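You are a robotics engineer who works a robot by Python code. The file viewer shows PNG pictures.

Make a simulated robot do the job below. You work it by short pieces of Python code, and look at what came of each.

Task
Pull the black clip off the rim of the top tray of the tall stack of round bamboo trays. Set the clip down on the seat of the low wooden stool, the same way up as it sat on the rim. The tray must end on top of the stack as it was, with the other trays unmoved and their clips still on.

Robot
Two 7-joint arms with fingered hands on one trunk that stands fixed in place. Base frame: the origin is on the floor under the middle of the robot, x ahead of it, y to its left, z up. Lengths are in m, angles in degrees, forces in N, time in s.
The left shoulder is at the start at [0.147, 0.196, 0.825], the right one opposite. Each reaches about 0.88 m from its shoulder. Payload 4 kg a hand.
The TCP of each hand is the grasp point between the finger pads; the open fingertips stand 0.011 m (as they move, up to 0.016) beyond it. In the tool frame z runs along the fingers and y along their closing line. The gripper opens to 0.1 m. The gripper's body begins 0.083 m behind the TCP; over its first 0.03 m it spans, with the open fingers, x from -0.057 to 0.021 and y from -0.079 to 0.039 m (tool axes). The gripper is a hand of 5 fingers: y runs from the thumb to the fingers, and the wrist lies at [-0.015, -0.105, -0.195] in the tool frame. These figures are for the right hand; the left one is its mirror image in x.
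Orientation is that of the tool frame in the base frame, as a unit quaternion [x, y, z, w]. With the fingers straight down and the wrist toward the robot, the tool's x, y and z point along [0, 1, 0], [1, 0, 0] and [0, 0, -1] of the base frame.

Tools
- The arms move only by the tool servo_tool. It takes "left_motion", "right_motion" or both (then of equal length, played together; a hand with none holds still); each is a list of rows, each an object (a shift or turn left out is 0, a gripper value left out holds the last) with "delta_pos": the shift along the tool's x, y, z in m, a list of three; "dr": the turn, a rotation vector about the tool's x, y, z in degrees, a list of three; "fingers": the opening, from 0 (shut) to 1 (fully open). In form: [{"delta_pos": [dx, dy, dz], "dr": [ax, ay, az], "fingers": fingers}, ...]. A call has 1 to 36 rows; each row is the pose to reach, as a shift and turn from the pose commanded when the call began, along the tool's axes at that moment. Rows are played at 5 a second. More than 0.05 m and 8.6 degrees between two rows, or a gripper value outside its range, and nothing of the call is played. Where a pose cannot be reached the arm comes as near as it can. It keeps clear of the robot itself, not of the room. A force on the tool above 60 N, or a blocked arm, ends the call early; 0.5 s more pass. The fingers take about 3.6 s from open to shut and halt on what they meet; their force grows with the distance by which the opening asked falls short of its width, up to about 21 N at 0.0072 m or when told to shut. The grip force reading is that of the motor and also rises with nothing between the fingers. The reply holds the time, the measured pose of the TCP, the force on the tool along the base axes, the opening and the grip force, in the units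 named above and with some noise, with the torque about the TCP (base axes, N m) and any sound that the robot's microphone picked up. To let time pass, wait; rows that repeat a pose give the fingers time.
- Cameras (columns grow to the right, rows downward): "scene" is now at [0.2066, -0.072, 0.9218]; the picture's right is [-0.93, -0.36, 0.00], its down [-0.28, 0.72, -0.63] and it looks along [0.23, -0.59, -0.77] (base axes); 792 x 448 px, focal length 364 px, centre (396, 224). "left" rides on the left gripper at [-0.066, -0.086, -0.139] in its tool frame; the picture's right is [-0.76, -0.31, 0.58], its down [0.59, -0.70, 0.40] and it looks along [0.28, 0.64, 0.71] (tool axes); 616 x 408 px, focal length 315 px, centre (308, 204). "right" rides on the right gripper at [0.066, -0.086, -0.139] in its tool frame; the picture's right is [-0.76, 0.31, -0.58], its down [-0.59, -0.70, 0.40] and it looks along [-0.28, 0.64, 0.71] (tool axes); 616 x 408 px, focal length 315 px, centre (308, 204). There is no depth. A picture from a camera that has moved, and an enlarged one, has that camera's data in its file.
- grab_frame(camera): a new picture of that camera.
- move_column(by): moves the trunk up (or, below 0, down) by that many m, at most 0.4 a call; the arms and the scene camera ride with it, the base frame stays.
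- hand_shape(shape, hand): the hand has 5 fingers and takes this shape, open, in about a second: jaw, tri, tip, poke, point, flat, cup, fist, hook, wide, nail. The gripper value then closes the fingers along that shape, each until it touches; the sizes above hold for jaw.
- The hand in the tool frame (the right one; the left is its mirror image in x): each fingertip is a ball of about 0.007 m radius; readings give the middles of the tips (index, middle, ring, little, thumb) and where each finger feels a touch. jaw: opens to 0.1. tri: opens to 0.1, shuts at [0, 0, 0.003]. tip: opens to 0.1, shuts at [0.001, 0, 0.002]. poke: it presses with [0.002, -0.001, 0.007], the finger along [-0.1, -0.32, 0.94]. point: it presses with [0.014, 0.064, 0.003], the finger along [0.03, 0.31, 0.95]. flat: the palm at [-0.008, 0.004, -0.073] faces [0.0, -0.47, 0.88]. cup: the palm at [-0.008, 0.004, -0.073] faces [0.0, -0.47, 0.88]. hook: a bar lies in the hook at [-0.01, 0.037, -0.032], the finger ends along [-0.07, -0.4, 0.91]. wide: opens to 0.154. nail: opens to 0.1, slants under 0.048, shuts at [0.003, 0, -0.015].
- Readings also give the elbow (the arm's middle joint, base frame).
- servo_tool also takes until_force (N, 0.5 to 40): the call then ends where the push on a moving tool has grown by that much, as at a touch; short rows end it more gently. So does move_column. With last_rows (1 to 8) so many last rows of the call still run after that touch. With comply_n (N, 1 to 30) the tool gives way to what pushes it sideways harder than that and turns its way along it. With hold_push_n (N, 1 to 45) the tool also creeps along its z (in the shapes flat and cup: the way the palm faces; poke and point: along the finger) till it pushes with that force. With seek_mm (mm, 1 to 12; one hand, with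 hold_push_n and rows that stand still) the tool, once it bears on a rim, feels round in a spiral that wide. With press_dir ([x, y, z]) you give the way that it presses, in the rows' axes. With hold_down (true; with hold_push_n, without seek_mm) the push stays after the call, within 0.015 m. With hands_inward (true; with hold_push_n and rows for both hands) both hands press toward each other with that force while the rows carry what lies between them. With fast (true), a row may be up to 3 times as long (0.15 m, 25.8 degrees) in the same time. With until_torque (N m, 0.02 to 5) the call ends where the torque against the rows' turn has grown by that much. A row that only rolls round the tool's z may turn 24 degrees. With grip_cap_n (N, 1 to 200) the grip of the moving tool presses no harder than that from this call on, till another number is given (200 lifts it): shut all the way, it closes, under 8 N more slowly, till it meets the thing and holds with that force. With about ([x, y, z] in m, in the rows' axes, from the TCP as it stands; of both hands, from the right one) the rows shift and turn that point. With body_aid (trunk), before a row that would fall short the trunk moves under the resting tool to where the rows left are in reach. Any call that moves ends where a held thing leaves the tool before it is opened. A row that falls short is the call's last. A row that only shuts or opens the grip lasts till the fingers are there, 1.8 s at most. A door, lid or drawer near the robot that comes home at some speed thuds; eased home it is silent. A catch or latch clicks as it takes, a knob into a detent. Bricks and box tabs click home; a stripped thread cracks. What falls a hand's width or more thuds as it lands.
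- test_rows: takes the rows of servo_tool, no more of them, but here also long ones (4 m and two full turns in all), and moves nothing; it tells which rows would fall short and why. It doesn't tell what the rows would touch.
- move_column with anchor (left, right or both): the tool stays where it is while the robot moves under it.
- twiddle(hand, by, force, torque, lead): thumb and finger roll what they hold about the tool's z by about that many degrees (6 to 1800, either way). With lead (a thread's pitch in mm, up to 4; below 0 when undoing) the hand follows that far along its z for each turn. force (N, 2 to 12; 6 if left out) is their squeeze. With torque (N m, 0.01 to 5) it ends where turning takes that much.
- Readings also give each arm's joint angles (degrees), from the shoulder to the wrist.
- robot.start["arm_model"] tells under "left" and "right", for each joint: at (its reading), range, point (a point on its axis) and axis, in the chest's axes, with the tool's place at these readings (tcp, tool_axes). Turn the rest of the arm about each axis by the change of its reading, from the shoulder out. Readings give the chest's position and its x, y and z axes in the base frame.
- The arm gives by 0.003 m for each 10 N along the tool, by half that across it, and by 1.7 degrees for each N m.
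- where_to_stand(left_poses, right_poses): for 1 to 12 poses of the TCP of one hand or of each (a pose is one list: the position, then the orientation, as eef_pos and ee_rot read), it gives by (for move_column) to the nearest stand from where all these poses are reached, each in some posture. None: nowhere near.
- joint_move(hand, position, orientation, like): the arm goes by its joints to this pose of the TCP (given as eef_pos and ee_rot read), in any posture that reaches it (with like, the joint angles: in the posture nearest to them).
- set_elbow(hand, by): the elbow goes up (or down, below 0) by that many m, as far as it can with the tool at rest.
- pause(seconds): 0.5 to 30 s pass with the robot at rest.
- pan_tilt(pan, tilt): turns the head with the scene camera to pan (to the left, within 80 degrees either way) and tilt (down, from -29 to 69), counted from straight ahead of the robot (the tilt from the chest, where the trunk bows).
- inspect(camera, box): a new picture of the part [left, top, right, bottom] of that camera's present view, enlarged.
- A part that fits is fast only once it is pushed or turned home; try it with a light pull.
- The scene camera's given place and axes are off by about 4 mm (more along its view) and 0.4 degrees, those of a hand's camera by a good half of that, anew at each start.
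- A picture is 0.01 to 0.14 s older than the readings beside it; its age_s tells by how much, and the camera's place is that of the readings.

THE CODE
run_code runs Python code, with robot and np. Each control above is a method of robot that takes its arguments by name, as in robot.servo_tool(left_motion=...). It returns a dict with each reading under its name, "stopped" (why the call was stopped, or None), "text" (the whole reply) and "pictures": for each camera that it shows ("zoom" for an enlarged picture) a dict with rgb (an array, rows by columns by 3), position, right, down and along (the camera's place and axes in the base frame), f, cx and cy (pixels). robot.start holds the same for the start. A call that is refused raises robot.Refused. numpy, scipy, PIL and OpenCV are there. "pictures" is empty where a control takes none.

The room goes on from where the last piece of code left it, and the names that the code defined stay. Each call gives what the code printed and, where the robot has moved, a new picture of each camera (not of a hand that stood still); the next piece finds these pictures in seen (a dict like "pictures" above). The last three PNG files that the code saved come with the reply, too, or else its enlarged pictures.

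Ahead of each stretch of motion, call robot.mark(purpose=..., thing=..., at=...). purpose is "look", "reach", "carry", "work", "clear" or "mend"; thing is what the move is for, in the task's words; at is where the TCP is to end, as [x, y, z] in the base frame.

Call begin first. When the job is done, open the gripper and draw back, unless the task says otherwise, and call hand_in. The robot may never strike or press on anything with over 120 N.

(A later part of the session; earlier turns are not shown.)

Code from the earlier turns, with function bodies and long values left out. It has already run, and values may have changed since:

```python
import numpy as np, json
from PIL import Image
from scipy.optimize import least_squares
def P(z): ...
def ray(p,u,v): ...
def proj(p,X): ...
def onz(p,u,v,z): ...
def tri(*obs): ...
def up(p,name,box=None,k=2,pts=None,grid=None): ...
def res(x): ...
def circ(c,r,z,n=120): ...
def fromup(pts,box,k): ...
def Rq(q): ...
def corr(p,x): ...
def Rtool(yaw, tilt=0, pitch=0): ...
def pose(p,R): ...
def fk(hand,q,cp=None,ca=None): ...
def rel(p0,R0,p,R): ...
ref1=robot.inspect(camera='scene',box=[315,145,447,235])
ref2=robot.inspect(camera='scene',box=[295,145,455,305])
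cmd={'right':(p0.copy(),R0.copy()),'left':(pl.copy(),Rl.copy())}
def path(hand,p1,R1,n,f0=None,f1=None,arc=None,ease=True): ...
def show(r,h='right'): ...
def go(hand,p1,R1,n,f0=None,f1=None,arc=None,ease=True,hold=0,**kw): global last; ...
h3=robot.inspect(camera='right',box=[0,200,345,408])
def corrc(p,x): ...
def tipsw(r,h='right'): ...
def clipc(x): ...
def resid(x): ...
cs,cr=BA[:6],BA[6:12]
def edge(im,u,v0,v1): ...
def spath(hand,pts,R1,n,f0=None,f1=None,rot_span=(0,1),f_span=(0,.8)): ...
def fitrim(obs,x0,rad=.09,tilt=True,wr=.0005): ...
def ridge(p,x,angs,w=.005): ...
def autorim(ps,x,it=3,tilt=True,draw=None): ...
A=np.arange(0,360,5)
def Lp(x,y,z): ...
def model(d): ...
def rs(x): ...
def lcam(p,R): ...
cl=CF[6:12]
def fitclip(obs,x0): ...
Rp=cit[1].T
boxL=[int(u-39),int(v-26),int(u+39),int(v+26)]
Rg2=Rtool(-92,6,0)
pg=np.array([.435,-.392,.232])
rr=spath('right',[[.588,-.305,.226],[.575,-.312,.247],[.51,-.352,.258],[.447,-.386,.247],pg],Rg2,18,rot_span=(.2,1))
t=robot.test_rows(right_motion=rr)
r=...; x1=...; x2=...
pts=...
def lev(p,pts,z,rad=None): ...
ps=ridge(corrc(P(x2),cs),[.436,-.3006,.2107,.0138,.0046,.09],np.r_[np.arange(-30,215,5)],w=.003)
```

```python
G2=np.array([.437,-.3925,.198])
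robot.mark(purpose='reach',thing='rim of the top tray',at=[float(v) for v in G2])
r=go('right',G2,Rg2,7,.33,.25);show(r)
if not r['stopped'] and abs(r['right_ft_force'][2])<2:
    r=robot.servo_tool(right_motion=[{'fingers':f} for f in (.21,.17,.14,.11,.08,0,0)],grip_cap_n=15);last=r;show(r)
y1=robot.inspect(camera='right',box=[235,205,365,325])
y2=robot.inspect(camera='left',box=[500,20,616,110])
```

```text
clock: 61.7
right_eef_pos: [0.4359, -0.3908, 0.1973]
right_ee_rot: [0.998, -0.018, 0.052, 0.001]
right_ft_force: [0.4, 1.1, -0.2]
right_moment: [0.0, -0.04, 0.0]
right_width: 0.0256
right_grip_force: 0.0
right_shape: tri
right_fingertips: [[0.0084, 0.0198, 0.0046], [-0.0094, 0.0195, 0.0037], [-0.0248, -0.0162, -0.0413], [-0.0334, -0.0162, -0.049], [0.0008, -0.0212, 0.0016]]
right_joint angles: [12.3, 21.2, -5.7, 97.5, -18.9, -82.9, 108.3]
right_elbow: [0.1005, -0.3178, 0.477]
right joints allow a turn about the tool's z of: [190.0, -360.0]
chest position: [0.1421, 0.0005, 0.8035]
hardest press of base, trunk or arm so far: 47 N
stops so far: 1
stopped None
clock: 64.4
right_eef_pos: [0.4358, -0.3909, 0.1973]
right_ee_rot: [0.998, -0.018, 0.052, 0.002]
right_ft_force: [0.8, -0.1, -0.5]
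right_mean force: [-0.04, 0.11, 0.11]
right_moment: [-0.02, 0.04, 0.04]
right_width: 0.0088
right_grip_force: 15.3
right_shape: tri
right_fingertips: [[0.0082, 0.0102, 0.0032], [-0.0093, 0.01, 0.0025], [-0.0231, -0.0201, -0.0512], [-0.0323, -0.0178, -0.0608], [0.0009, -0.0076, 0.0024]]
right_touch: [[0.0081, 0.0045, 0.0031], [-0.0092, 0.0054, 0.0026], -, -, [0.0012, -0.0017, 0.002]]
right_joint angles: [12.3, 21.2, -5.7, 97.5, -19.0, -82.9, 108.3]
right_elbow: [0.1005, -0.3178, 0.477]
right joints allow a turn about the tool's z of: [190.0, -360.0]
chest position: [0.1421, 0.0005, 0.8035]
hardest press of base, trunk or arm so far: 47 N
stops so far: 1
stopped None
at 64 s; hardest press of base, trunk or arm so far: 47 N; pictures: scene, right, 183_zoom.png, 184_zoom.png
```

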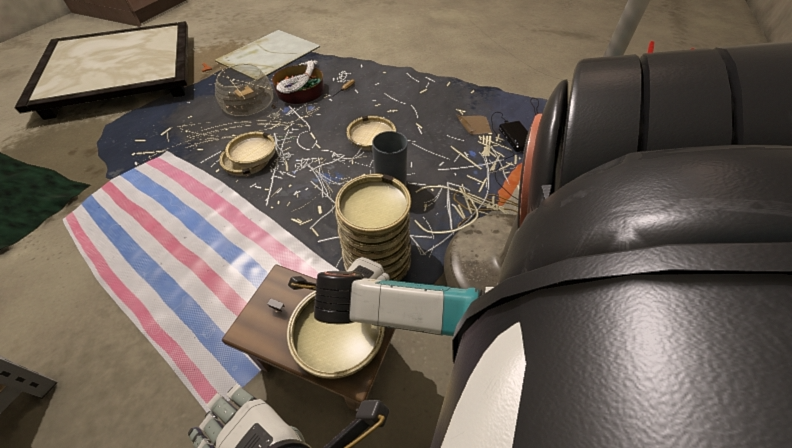

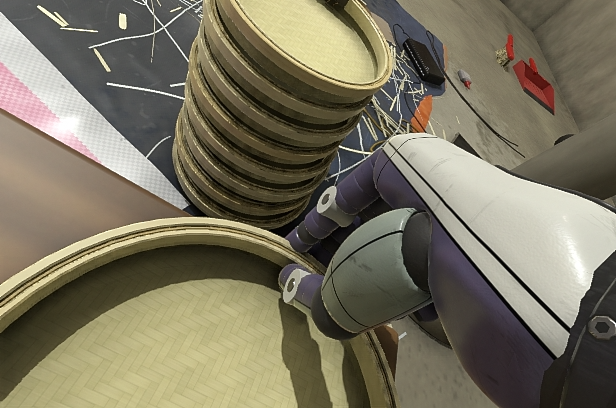

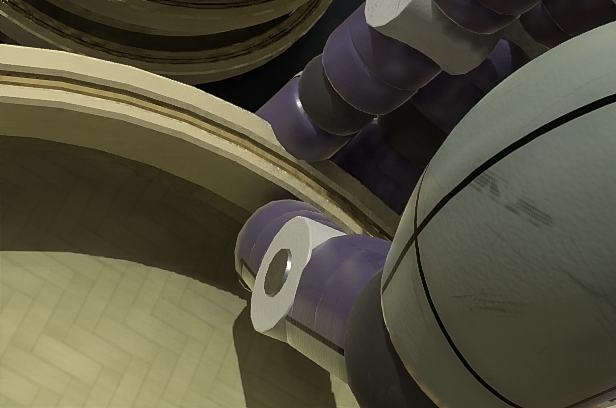

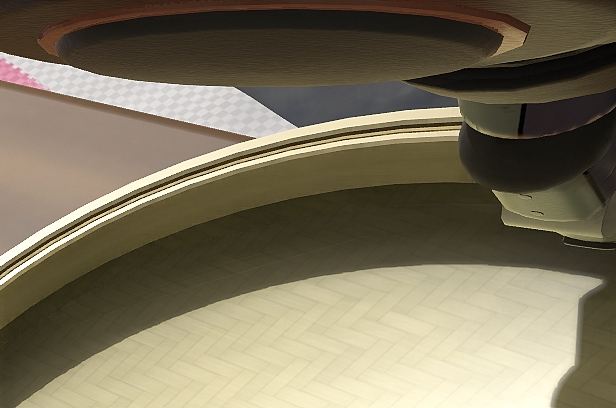

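```python
pu=np.array([.435,-.397,.243])
robot.mark(purpose='carry',thing='top tray, back onto the stack',at=[.511,-.731,.24])
r=go('right',pu,Rg2,9);show(r);liftR=r
y1=robot.inspect(camera='right',box=[0,200,345,408])
y2=robot.inspect(camera='scene',box=[265,265,415,395])
y3=robot.inspect(camera='left',box=[380,0,616,210])
```

```text
clock: 66.5
right_eef_pos: [0.4361, -0.395, 0.2428]
right_ee_rot: [0.998, -0.018, 0.052, 0.002]
right_ft_force: [0.5, -0.1, -1.1]
right_moment: [-0.01, 0.0, 0.0]
right_width: 0.007
right_grip_force: 14.9
right_shape: tri
right_fingertips: [[0.0082, 0.0102, 0.0032], [-0.0104, 0.0098, 0.0032], [-0.0221, -0.0203, -0.0546], [-0.0326, -0.0171, -0.0633], [0.0009, -0.0076, 0.0024]]
right_touch: [[0.008, 0.0048, 0.0029], [-0.01, 0.0046, 0.0023], -, -, [0.0006, -0.0033, 0.0002]]
right_joint angles: [10.5, 23.2, -3.5, 106.4, -16.6, -89.3, 105.2]
right_elbow: [0.0922, -0.33, 0.4837]
right joints allow a turn about the tool's z of: [80.0, -360.0]
chest position: [0.142, 0.0005, 0.8036]
hardest press of base, trunk or arm so far: 47 N
stops so far: 1
stopped None
at 67 s; hardest press of base, trunk or arm so far: 47 N; pictures: scene, right, 187_zoom.png, 188_zoom.png, 189_zoom.png
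```

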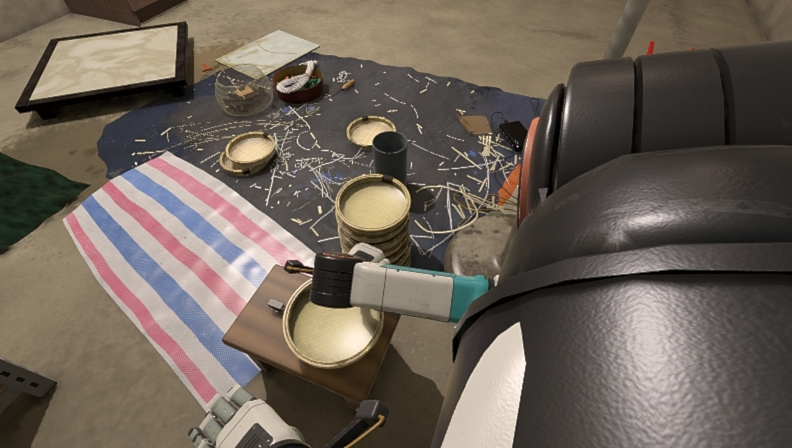

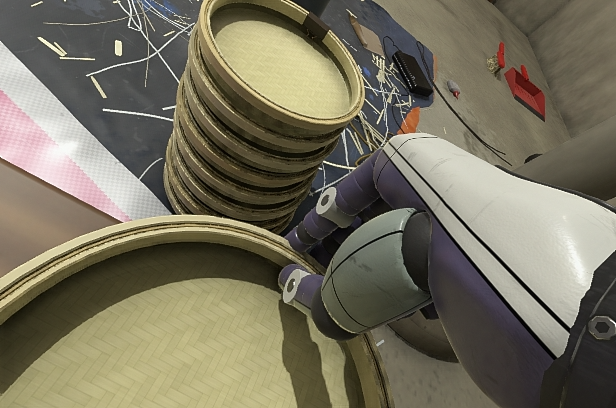

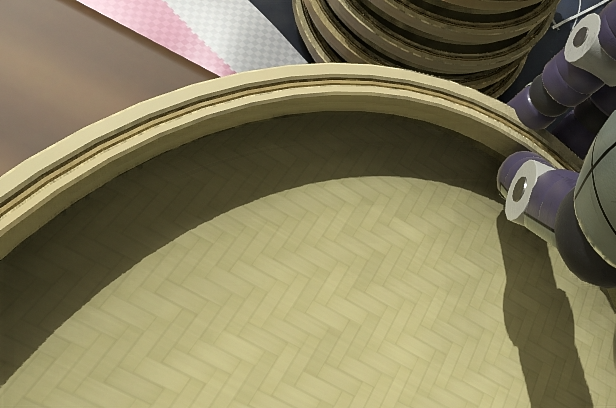

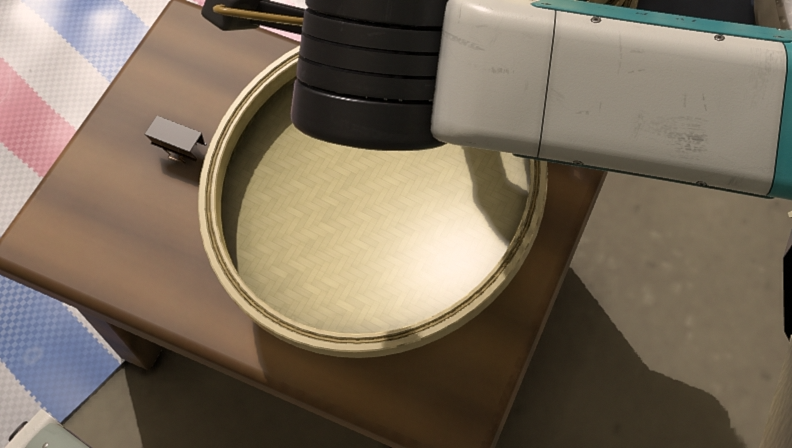

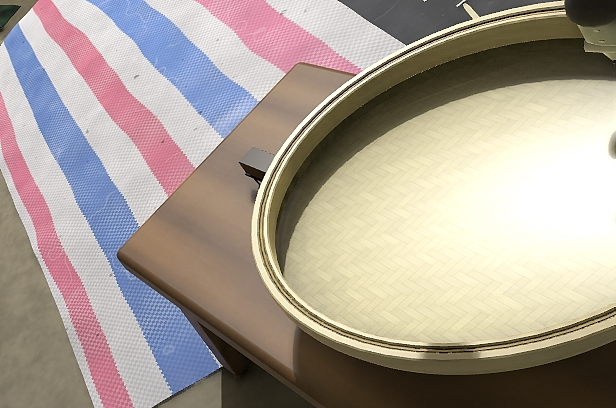

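```python
psc=[(270,78),(235,120),(214,165),(209,205),(222,255),(255,302),(300,329),(355,340),(420,330),(470,303),(510,259),(530,210),(535,170)]
prc=[(2,210),(50,174),(100,146),(150,122),(200,103),(250,89),(300,81),(350,79),(400,85),(450,99),(500,122),(550,156)]
plc=[(520,16),(450,33),(380,68),(320,117),(280,170),(263,225),(275,278),(320,318),(390,343),(460,348),(540,337),(600,318)]
print(fitrim([(corrc(P(y2),cs),psc)],[.445,-.308,.25]))
print(fitrim([(corrc(P(y3),cl),plc)],[.445,-.308,.25]))
X,e=fitrim([(corrc(P(y2),cs),psc),(corrc(P(y1),cr),prc),(corrc(P(y3),cl),plc)],[.445,-.308,.25]);print(X,e)
Xs=autorim([(corrc(P(y2),cs),np.arange(-30,200,5))],fitrim([(corrc(P(y2),cs),psc)],[.445,-.308,.25])[0]);print(Xs)
print('on stool',autorim([(corrc(P(x2),cs),np.arange(-30,200,5))],[.436,-.3006,.2107,.0138,.0046,.09]))
print('orig',autorim([(corrc(P(ref1),cs),A)],[.5142,-.6421,.2387,.0037,.0282,.09]))
```

```text
(array([ 0.4495, -0.3133,  0.2316, -0.0668, -0.0075,  0.09  ]), np.float64(0.3249908450401043))
(array([ 0.4448, -0.3064,  0.2426, -0.0056,  0.0292,  0.09  ]), np.float64(0.6463622557465649))
[ 0.4485 -0.311   0.2354 -0.037   0.0476  0.09  ] 1.140051167177796
(array([ 0.4448, -0.3086,  0.2505, -0.0024,  0.0257,  0.09  ]), np.float64(0.12262544224338877), [45])
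on stool (array([ 0.4366, -0.3018,  0.2089,  0.0079, -0.0016,  0.09  ]), np.float64(0.08493274680640266), [42])
orig (array([ 0.5131, -0.6397,  0.2415,  0.0061,  0.0279,  0.09  ]), np.float64(0.07999667247876391), [68])
at 67 s; hardest press of base, trunk or arm so far: 47 N; pictures: none, as the robot has not moved
```

```python
Rb=Rtool(-88,5.5,0.3);pb=np.array([.5078,-.7283,.258])
rr=spath('right',[[.44,-.42,.272],[.458,-.50,.288],[.495,-.67,.287],[.506,-.72,.274],pb],Rb,26)
t=robot.test_rows(right_motion=rr+[rel(*cmd['right'],pb-[0,0,.025],Rb)]);print(t['text'])
if 'every row' in t['text']:
    robot.mark(purpose='carry',thing='top tray, back onto the stack',at=[.508,-.729,.24])
    r=robot.servo_tool(right_motion=rr);last=r;show(r)
    if not r['stopped']: cmd['right']=(pb,Rb)
    b1=robot.inspect(camera='scene',box=[315,145,447,235])
    Xb=autorim([(corrc(P(b1),cs),np.arange(-70,165,5))],[.5131,-.6397,.26,.0061,.0279,.09],draw='b');print(Xb)
```

```text
every row is in reach
right fingertips at the last pose, as now bent (base frame): [[0.516, -0.737, 0.231], [0.498, -0.738, 0.23], [0.479, -0.708, 0.286], [0.469, -0.712, 0.293], [0.508, -0.719, 0.232]]
clock: 72.7
right_eef_pos: [0.5081, -0.7275, 0.2594]
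right_ee_rot: [0.999, 0.018, 0.049, -0.004]
right_ft_force: [0.9, 0.0, -0.5]
right_moment: [-0.03, -0.01, -0.04]
right_width: 0.007
right_grip_force: 15.3
right_shape: tri
right_fingertips: [[0.0082, 0.0102, 0.0032], [-0.0104, 0.0098, 0.0032], [-0.0221, -0.0203, -0.0546], [-0.0326, -0.0171, -0.0633], [0.0001, -0.0085, 0.0008]]
right_touch: [[0.0081, 0.0046, 0.0034], [-0.0103, 0.0057, 0.0036], -, -, [0.0, -0.0033, 0.0008]]
right_joint angles: [39.0, 44.7, 6.6, 47.2, 10.1, -51.5, 72.0]
right_elbow: [0.2346, -0.4405, 0.5657]
right joints allow a turn about the tool's z of: [30.0, -40.0]
chest position: [0.142, 0.0004, 0.8038]
hardest press of base, trunk or arm so far: 47 N
stops so far: 1
stopped None
(array([ 0.509 , -0.6347,  0.2678, -0.0078,  0.0156,  0.09  ]), np.float64(0.16354384517645162), [46])
at 73 s; hardest press of base, trunk or arm so far: 47 N; pictures: scene, right, b0.png
```

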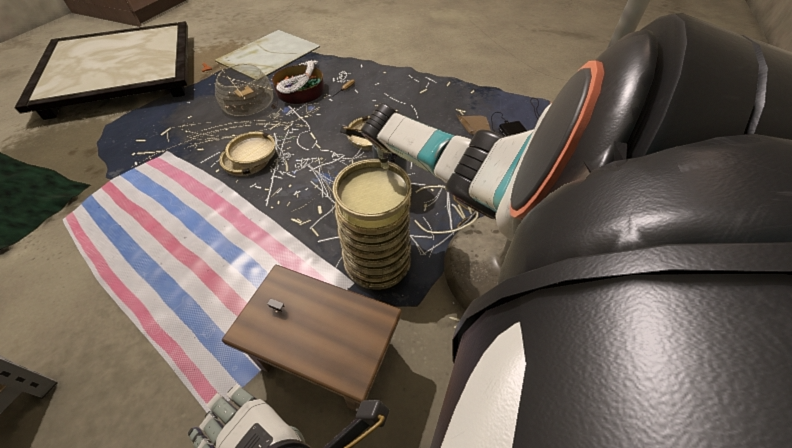

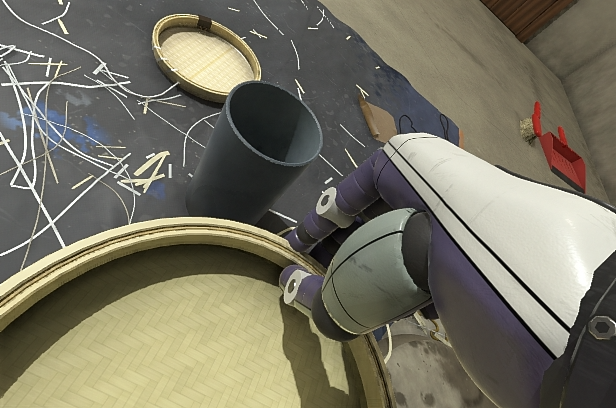

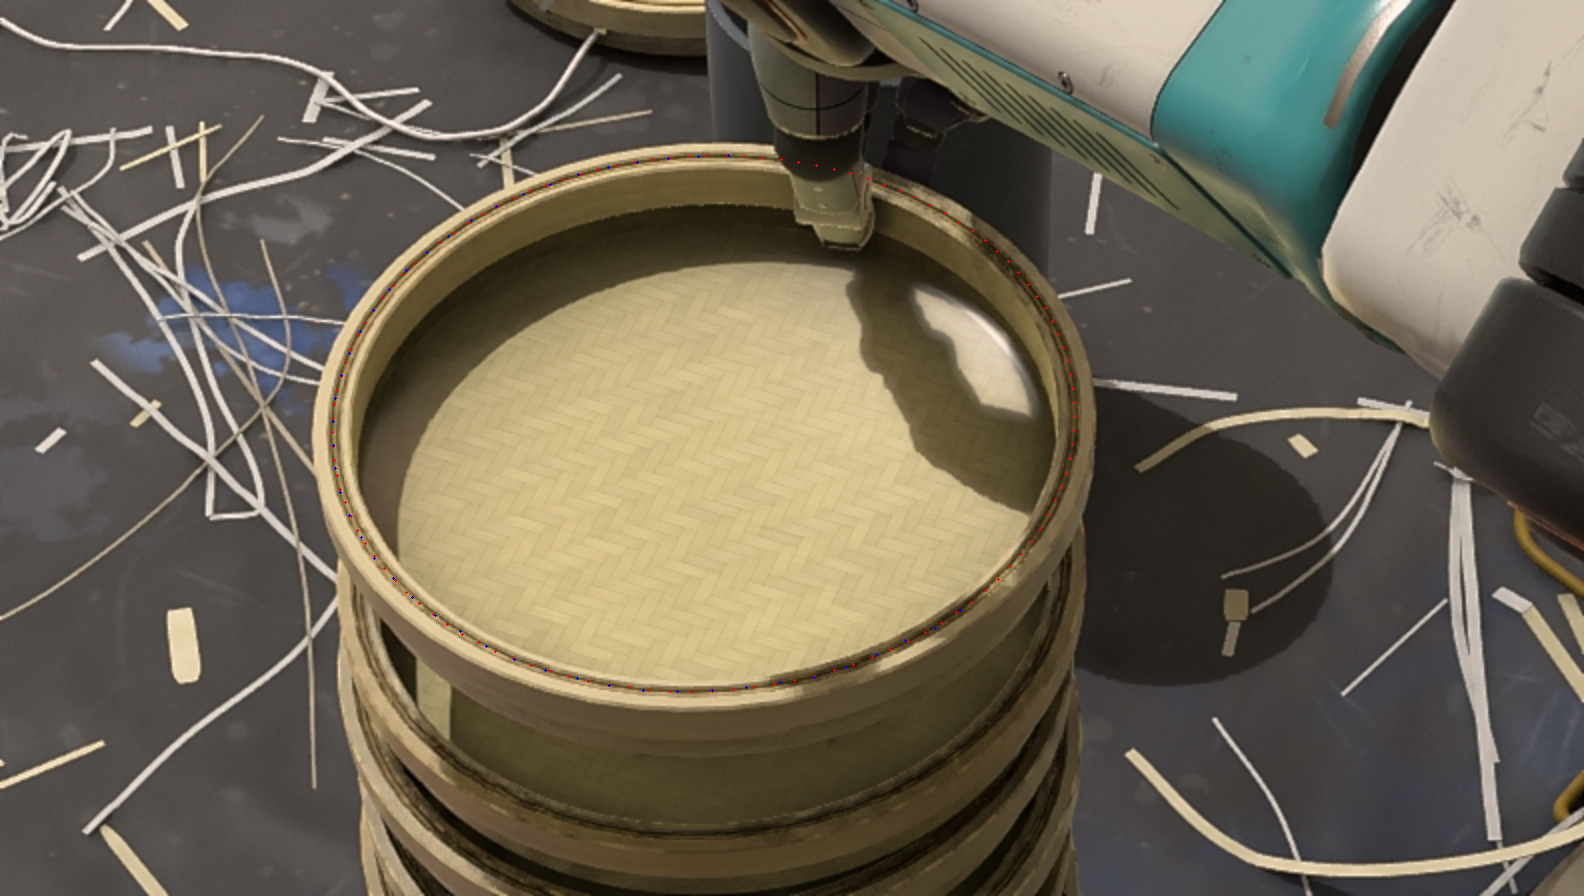

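```python
b2=robot.inspect(camera='right',box=[0,200,345,408])
AA=np.arange(-75,255,5)
Xb=autorim([(corrc(P(b1),cs),AA)],Xb[0]);print(Xb)
Xj=autorim([(corrc(P(b1),cs),AA),(corrc(P(b2),cr),np.arange(-85,-20,4))],[.513,-.641,.26,-.003,.02,.09]);print(Xj)
Xo=autorim([(corrc(P(ref1),cs),AA),(corrc(P(h3),cr),np.arange(-75,-15,4))],[.5142,-.6421,.2387,.0037,.0282,.09]);print(Xo)
d=Xo[0][:3]-Xj[0][:3];print(d)
if np.linalg.norm(d[:2])<.006 and -.028<d[2]<-.014:
    pf=pb+d
    robot.mark(purpose='carry',thing='top tray, back onto the stack',at=[float(v) for v in pf])
    pa,Ra=cmd['right']
    zs=np.linspace(pb[2],pf[2]-.002,13)[1:]
    rows=[rel(pa,Ra,np.r_[pb[:2]+d[:2]*min(1,(i+1)/4),z],Rb) for i,z in enumerate(zs)]
    r=robot.servo_tool(right_motion=rows,until_force=1.8);last=r;show(r)
    cmd['right']=(np.r_[pf[:2],r['right_eef_pos'][2] if r['stopped'] else zs[-1]],Rb)
    b1=robot.inspect(camera='scene',box=[315,145,447,235])
    print(autorim([(corrc(P(b1),cs),AA)],[.5131,-.6397,.2415,.0061,.0279,.09]))
```

```text
(array([ 0.5095, -0.6354,  0.2669, -0.013 ,  0.0144,  0.09  ]), np.float64(0.24898110096270562), [65])
(array([ 0.5106, -0.6375,  0.2645, -0.0136,  0.014 ,  0.0903]), np.float64(0.26417193795873223), [65, 16])
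(array([ 0.5142, -0.6418,  0.2391,  0.0057,  0.0284,  0.0903]), np.float64(0.11759822773240794), [66, 15])
[ 0.0036 -0.0043 -0.0254]
clock: 75.7
right_eef_pos: [0.5101, -0.7323, 0.235]
right_ee_rot: [0.999, 0.018, 0.049, -0.005]
right_ft_force: [-0.4, -0.3, 0.8]
right_moment: [-0.02, 0.04, 0.02]
right_width: 0.0056
right_grip_force: 14.9
right_shape: tri
right_fingertips: [[0.0083, 0.0094, 0.0026], [-0.0104, 0.0098, 0.0032], [-0.0221, -0.0203, -0.0546], [-0.0326, -0.0171, -0.0633], [-0.0014, -0.0082, 0.0011]]
right_touch: [[0.0075, 0.0047, 0.0031], [-0.01, 0.0048, 0.0025], -, -, [-0.0012, -0.0026, 0.0013]]
right_joint angles: [45.9, 43.1, 4.1, 35.1, 8.0, -44.3, 70.4]
right_elbow: [0.2637, -0.4344, 0.5647]
right joints allow a turn about the tool's z of: [10.0, -30.0]
chest position: [0.142, 0.0005, 0.8038]
heard: snap
hardest press of base, trunk or arm so far: 47 N
stops so far: 1
stopped in row 12 (right hand): the force on the tool changed by as much as was asked; the commanded pose now lies on the row's line, as far along as the tool got
stopped stopped in row 12 (right hand): the force on the tool changed by as much as was asked; the commanded pose now lies on the row's line, as far along as the tool got
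(array([ 0.5068, -0.6392,  0.2424, -0.0007,  0.0247,  0.09  ]), np.float64(0.22415825457128633), [64])
at 76 s; hardest press of base, trunk or arm so far: 47 N; pictures: scene, right, 195_zoom.png, 197_zoom.png
```

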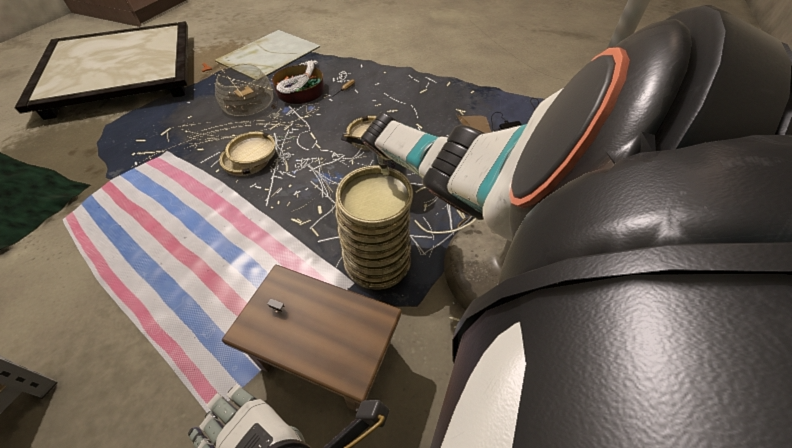

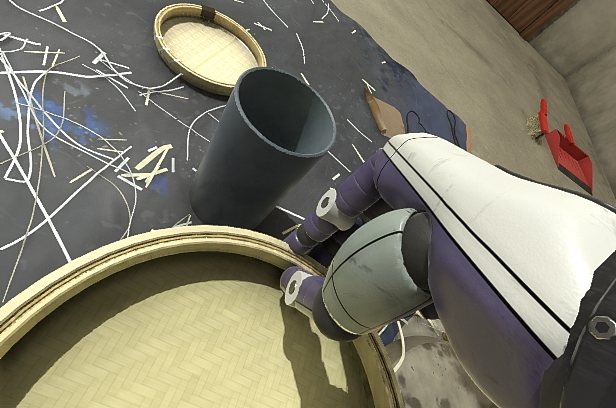

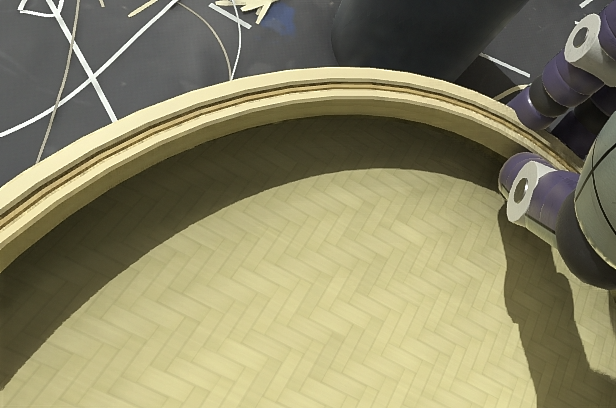

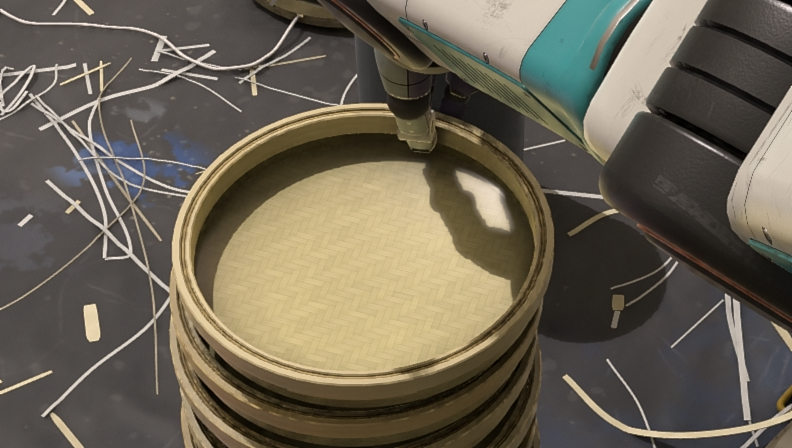

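```python
c1=robot.inspect(camera='scene',box=[295,145,455,305])
c2=robot.inspect(camera='scene',box=[255,290,300,322])
c3=robot.inspect(camera='right',box=[200,190,420,340])
Image.fromarray(np.hstack([P(ref2)['rgb'][:,250:540],P(c1)['rgb'][:,250:540]])).resize((1160,896),Image.BICUBIC).save('a.png')
Image.fromarray(P(c2)['rgb']).save('b.png');Image.fromarray(P(c3)['rgb']).save('c.png')
print(P(ref2)['position'],P(c1)['position'],P(ref2)['along'],P(c1)['along'])
```

```text
[ 0.2213 -0.072   0.8899] [ 0.2214 -0.072   0.8899] [ 0.2303 -0.5892 -0.7745] [ 0.2309 -0.5907 -0.7731]
at 76 s; hardest press of base, trunk or arm so far: 47 N; pictures: a.png, b.png, c.png
```

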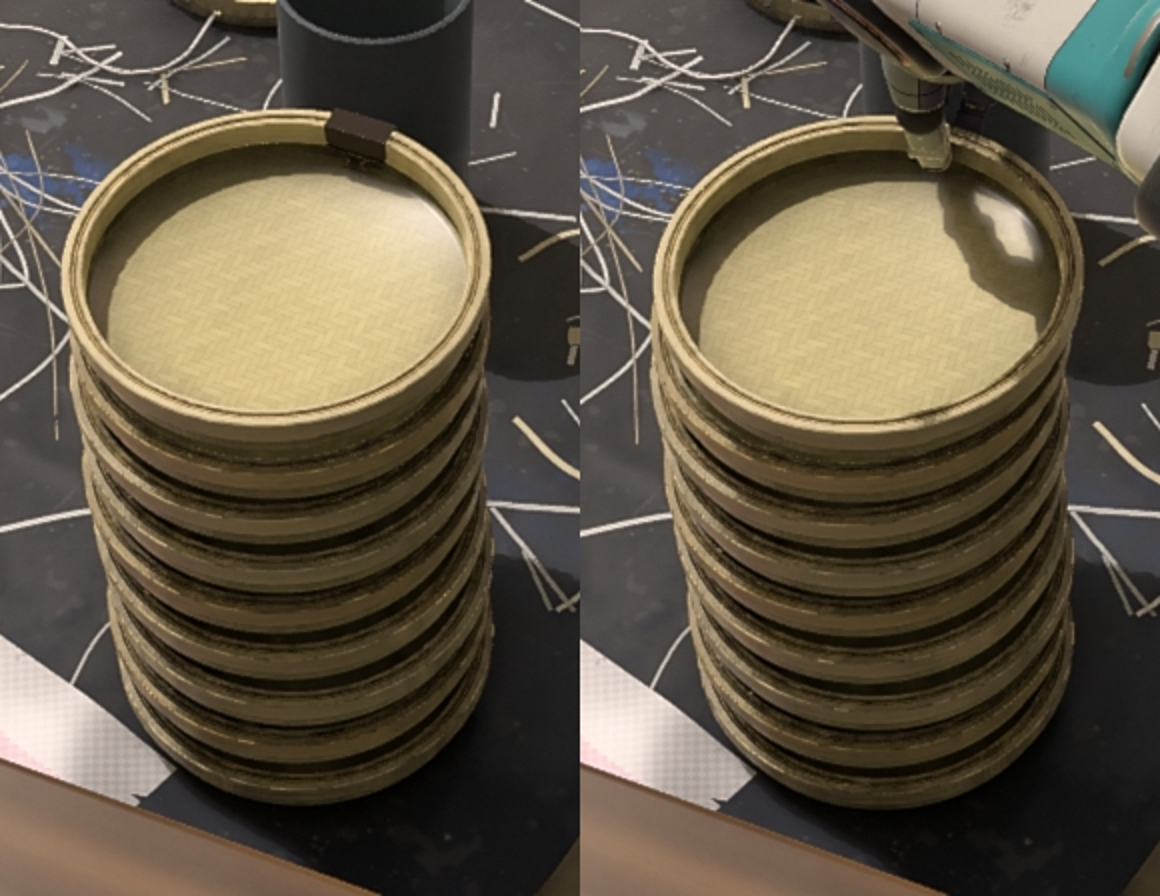

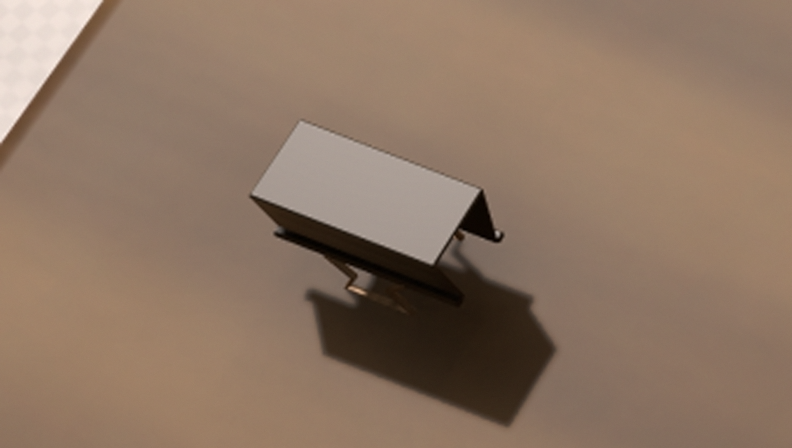

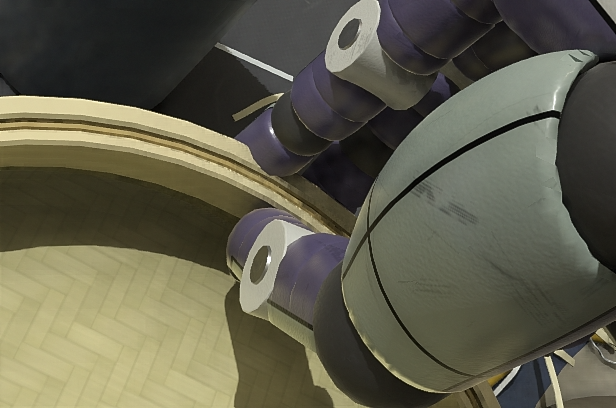

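```python
cmd['right']=(np.r_[pf[:2],.2337],Rb)
Rf=Rtool(-91.3,5.5,0.3);pf2=np.r_[pf[:2]+[.0003,0],.2342]
robot.mark(purpose='carry',thing='top tray, back onto the stack',at=[float(v) for v in pf2])
r=go('right',pf2,Rf,4,hold=2,until_force=2.5);show(r)
b1=robot.inspect(camera='scene',box=[315,145,447,235])
Xn=autorim([(corrc(P(b1),cs),AA)],[.5111,-.6397,.2415,.0061,.0279,.09]);print(Xn)
```

```text
clock: 77.0
right_eef_pos: [0.5114, -0.7317, 0.2355]
right_ee_rot: [0.999, -0.009, 0.048, -0.003]
right_ft_force: [-0.5, -0.5, -0.1]
right_mean force: [0.42, 0.01, -0.47]
right_moment: [-0.01, -0.02, 0.02]
right_width: 0.0067
right_grip_force: 15.4
right_shape: tri
right_fingertips: [[0.0065, 0.0091, 0.0021], [-0.0104, 0.0098, 0.0032], [-0.0221, -0.0203, -0.0546], [-0.0326, -0.0171, -0.0633], [-0.0014, -0.0082, 0.0011]]
right_touch: [[0.0073, 0.0042, 0.0035], [-0.0099, 0.005, 0.0046], -, -, [-0.0006, -0.0028, 0.0014]]
right_joint angles: [47.4, 42.6, 4.0, 34.0, 5.8, -46.1, 73.7]
right_elbow: [0.2718, -0.4296, 0.5694]
right joints allow a turn about the tool's z of: [10.0, -40.0]
chest position: [0.142, 0.0004, 0.8038]
heard: snap, snap
hardest press of base, trunk or arm so far: 47 N
stops so far: 1
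stopped None
(array([ 0.5133, -0.6394,  0.2428, -0.0045,  0.0298,  0.09  ]), np.float64(0.22832420920063007), [65])
at 77 s; hardest press of base, trunk or arm so far: 47 N; pictures: scene, right, 203_zoom.png
```

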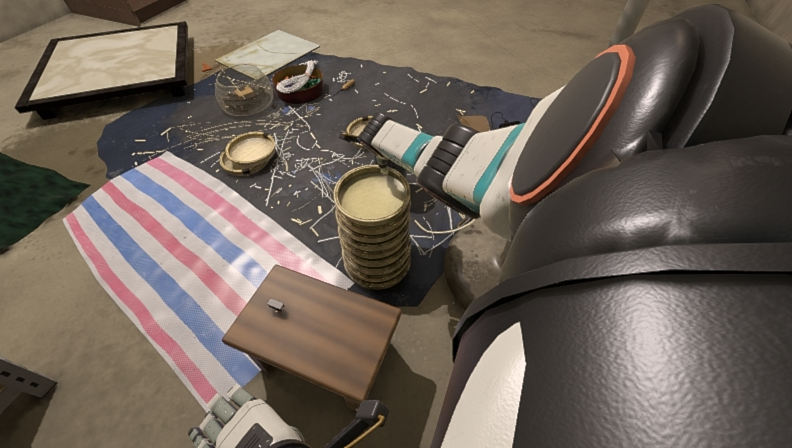

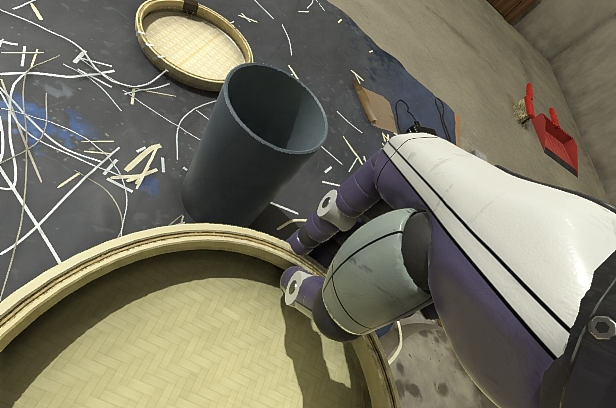

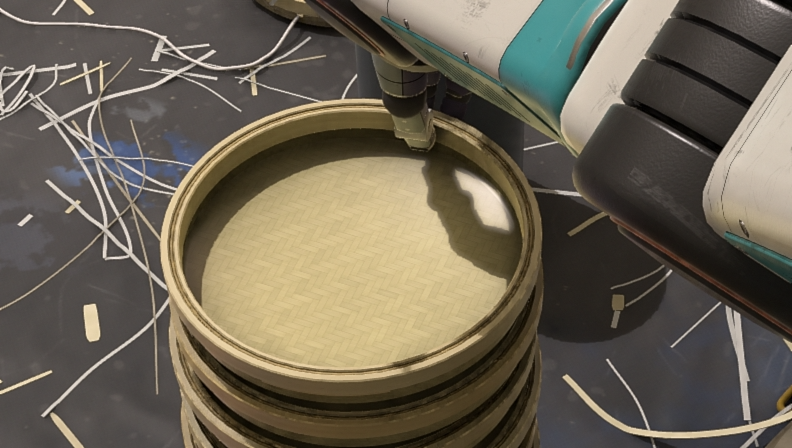

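```python
robot.mark(purpose='clear',thing='top tray on the stack',at=[float(pf2[0]),float(pf2[1]),.285])
pa,Ra=cmd['right'];pd=pf2-[0,0,.0008]
rows=[dict(rel(pa,Ra,pd,Rf),fingers=f) for f in (0,.07,.105,.14,.18,.22,.26,.3)]
r=robot.servo_tool(right_motion=rows);last=r;show(r);cmd['right']=(pd,Rf)
if not r['stopped'] and r['right_width']>.025 and 'right_touch' not in r['text']:
    r=go('right',np.r_[pf2[:2],.285],Rf,7);show(r)
b1=robot.inspect(camera='scene',box=[315,145,447,235])
Xn=autorim([(corrc(P(b1),cs),AA)],[.5131,-.6397,.2415,.0061,.0279,.09]);print(Xn)
b3=robot.inspect(camera='right',box=[120,220,360,380])
```

```text
clock: 79.7
right_eef_pos: [0.5105, -0.7314, 0.2345]
right_ee_rot: [0.999, -0.009, 0.048, -0.003]
right_ft_force: [-0.4, -0.3, -0.8]
right_mean force: [-0.08, -0.01, 0.07]
right_moment: [0.02, -0.02, 0.02]
right_width: 0.0276
right_grip_force: 0.0
right_shape: tri
right_fingertips: [[0.0089, 0.0222, 0.0038], [-0.0089, 0.022, 0.0045], [-0.0234, -0.0168, -0.0409], [-0.0332, -0.0169, -0.0491], [-0.0001, -0.0218, 0.0031]]
right_joint angles: [47.7, 42.6, 3.9, 33.6, 5.7, -45.9, 73.6]
right_elbow: [0.2731, -0.4308, 0.5657]
right joints allow a turn about the tool's z of: [10.0, -40.0]
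chest position: [0.142, 0.0004, 0.8038]
hardest press of base, trunk or arm so far: 47 N
stops so far: 1
stopped None
clock: 81.4
right_eef_pos: [0.5099, -0.7305, 0.2867]
right_ee_rot: [0.999, -0.009, 0.049, -0.003]
right_ft_force: [-0.2, -0.6, -0.4]
right_moment: [-0.01, 0.01, 0.02]
right_width: 0.0278
right_grip_force: 0.0
right_shape: tri
right_fingertips: [[0.0089, 0.0222, 0.0038], [-0.0089, 0.022, 0.0045], [-0.0234, -0.0168, -0.0409], [-0.0332, -0.0169, -0.0491], [-0.0006, -0.0228, 0.0031]]
right_joint angles: [38.6, 45.8, 8.4, 51.5, 9.7, -57.8, 73.6]
right_elbow: [0.2343, -0.4447, 0.5669]
right joints allow a turn about the tool's z of: [30.0, -50.0]
chest position: [0.142, 0.0005, 0.8038]
hardest press of base, trunk or arm so far: 47 N
stops so far: 1
stopped None
(array([ 0.5136, -0.6394,  0.2424,  0.0055,  0.0287,  0.09  ]), np.float64(0.18588008888161106), [66])
at 81 s; hardest press of base, trunk or arm so far: 47 N; pictures: scene, right, 207_zoom.png, 208_zoom.png
```

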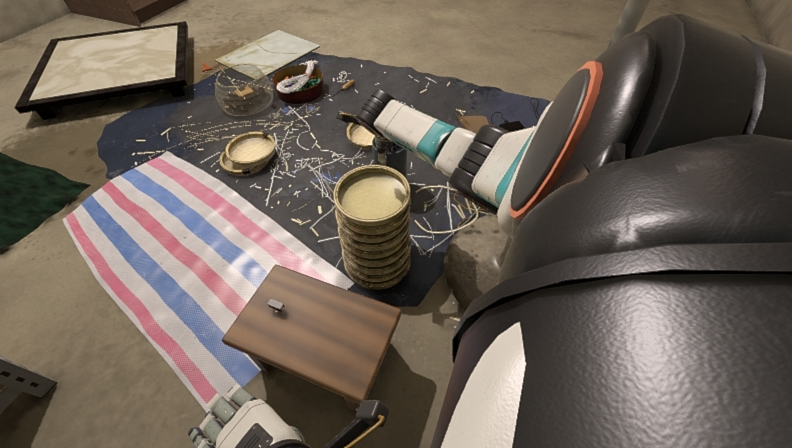

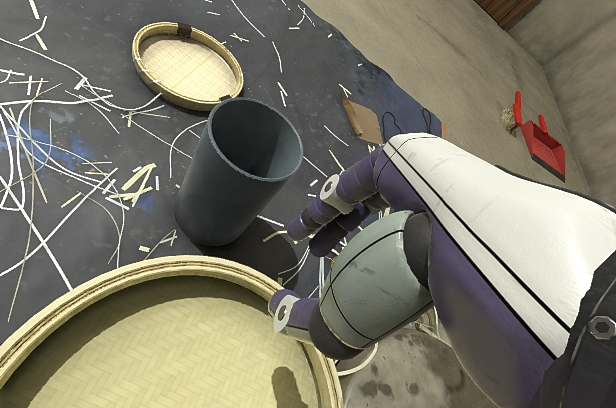

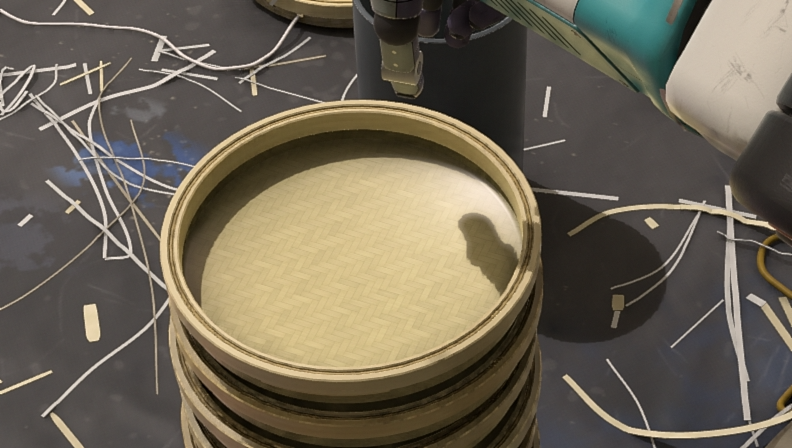

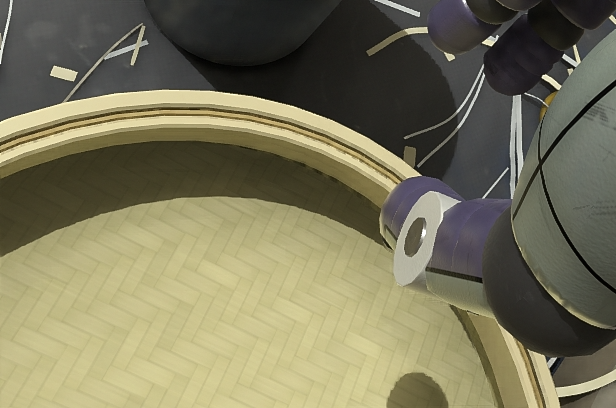

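```python
pw=np.array([.35,-.63,.38]);Rw=Rtool(-45,0,0)
rr=spath('right',[[.48,-.712,.33],pw],Rw,14,.3,1.0)
t=robot.test_rows(right_motion=rr);print(t['text'])
if 'every row' in t['text']:
    robot.mark(purpose='clear',thing='top tray on the stack',at=[float(v) for v in pw])
    r=robot.servo_tool(right_motion=rr);last=r;print(r['text'])
c1=robot.inspect(camera='scene',box=[295,145,455,305])
c2=robot.inspect(camera='scene',box=[210,255,410,400])
c3=robot.inspect(camera='scene',box=[205,105,415,185])
Image.fromarray(np.hstack([P(ref2)['rgb'][:,250:540],P(c1)['rgb'][:,250:540]])).resize((1160,896),Image.BICUBIC).save('a.png')
Image.fromarray(P(c2)['rgb']).save('b.png');Image.fromarray(P(c3)['rgb']).save('c.png')
```

```text
every row is in reach
right fingertips at the last pose, as now bent (base frame): [[0.371, -0.638, 0.377], [0.359, -0.651, 0.377], [0.321, -0.633, 0.422], [0.315, -0.641, 0.43], [0.333, -0.612, 0.378]]
clock: 84.5
left_eef_pos: [0.3857, -0.0869, 0.3728]
left_ee_rot: [0.778, 0.628, 0.004, 0.016]
left_ft_force: [-0.1, -0.1, -0.2]
left_moment: [-0.02, 0.06, -0.01]
left_width: 0.154
left_grip_force: 0.0
left_shape: wide
left_fingertips: [[-0.0069, 0.083, -0.0204], [0.0108, 0.0842, -0.0161], [0.0289, 0.0835, -0.02], [0.0466, 0.0758, -0.0431], [0.0001, -0.0848, -0.0143]]
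left_joint angles: [17.3, 4.8, -57.8, 125.9, -31.9, -85.3, 37.8]
left_elbow: [0.1101, 0.1971, 0.453]
right_eef_pos: [0.3508, -0.6287, 0.3817]
right_ee_rot: [0.925, 0.381, 0.001, 0.003]
right_ft_force: [-0.3, -0.2, 1.3]
right_moment: [0.02, -0.02, 0.0]
right_width: 0.1
right_grip_force: 0.1
right_shape: tri
right_fingertips: [[0.0093, 0.0546, 0.0003], [-0.0081, 0.0568, 0.0044], [-0.0234, -0.0168, -0.0409], [-0.0332, -0.0169, -0.0491], [0.0002, -0.0581, 0.0037]]
right_joint angles: [-28.4, 43.5, 45.4, 107.6, 38.2, -48.1, 38.9]
right_elbow: [-0.0242, -0.4458, 0.6487]
right joints allow a turn about the tool's z of: [90.0, -20.0]
trunk travel left (down, up): [-0.001, 0.746]
chest position: [0.1418, 0.0004, 0.804]
chest axes: [[0.8816, 0.0001, -0.472], [0.0, 1.0, 0.0002], [0.472, -0.0002, 0.8816]]
head pan, tilt: [-68.6, 50.6]
hardest press of base, trunk or arm so far: 47 N
stops so far: 1
at 85 s; hardest press of base, trunk or arm so far: 47 N; pictures: scene, right, a.png, b.png, c.png
```

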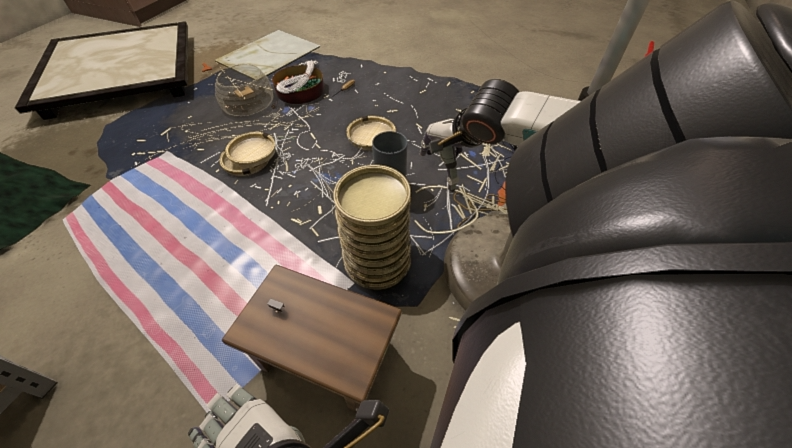

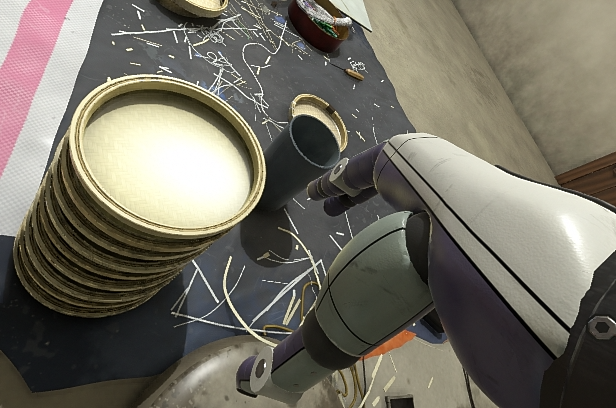

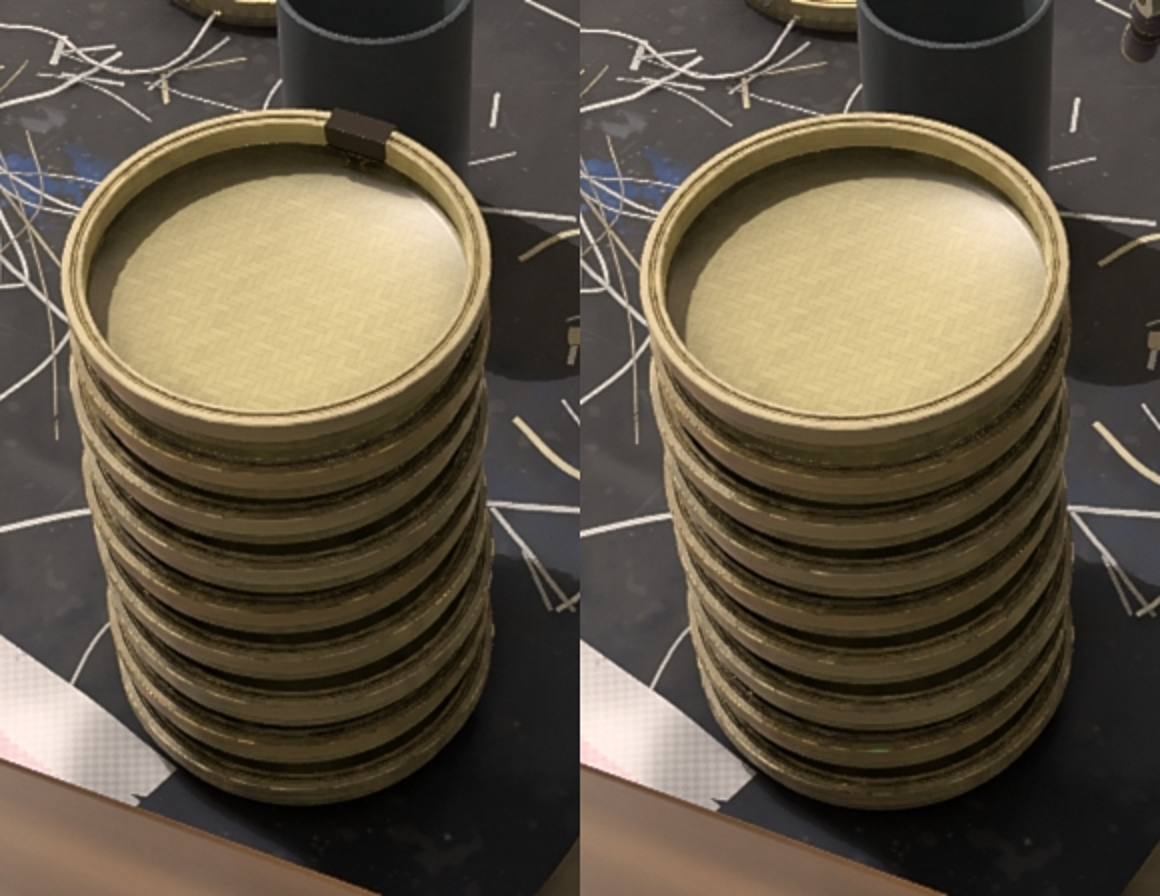

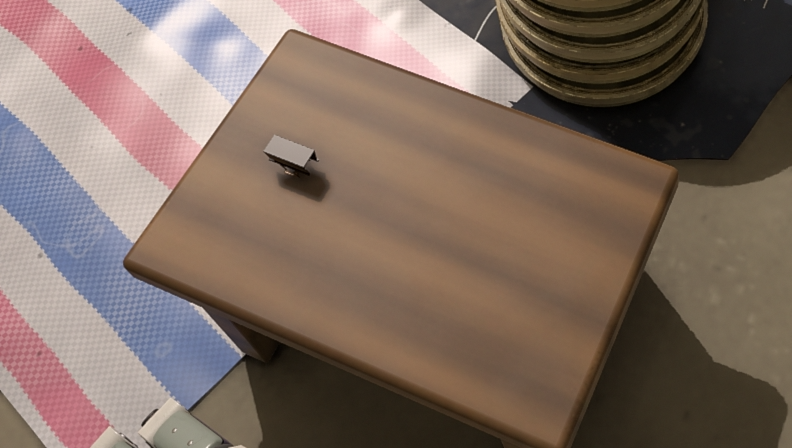

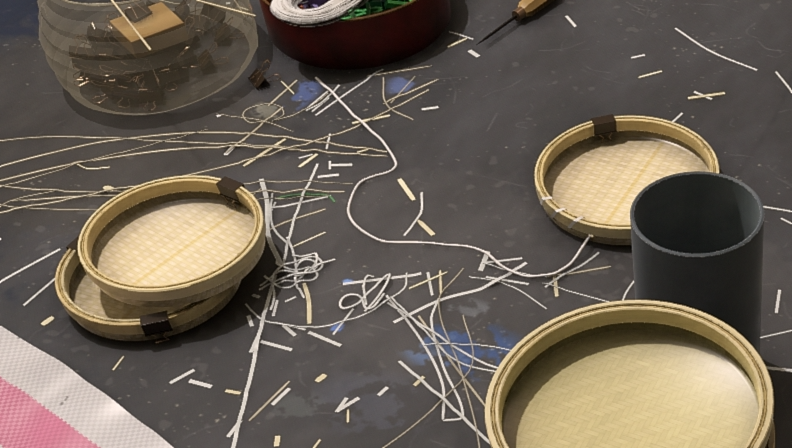

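Request:
hand_in()

```text
Handed in.
```

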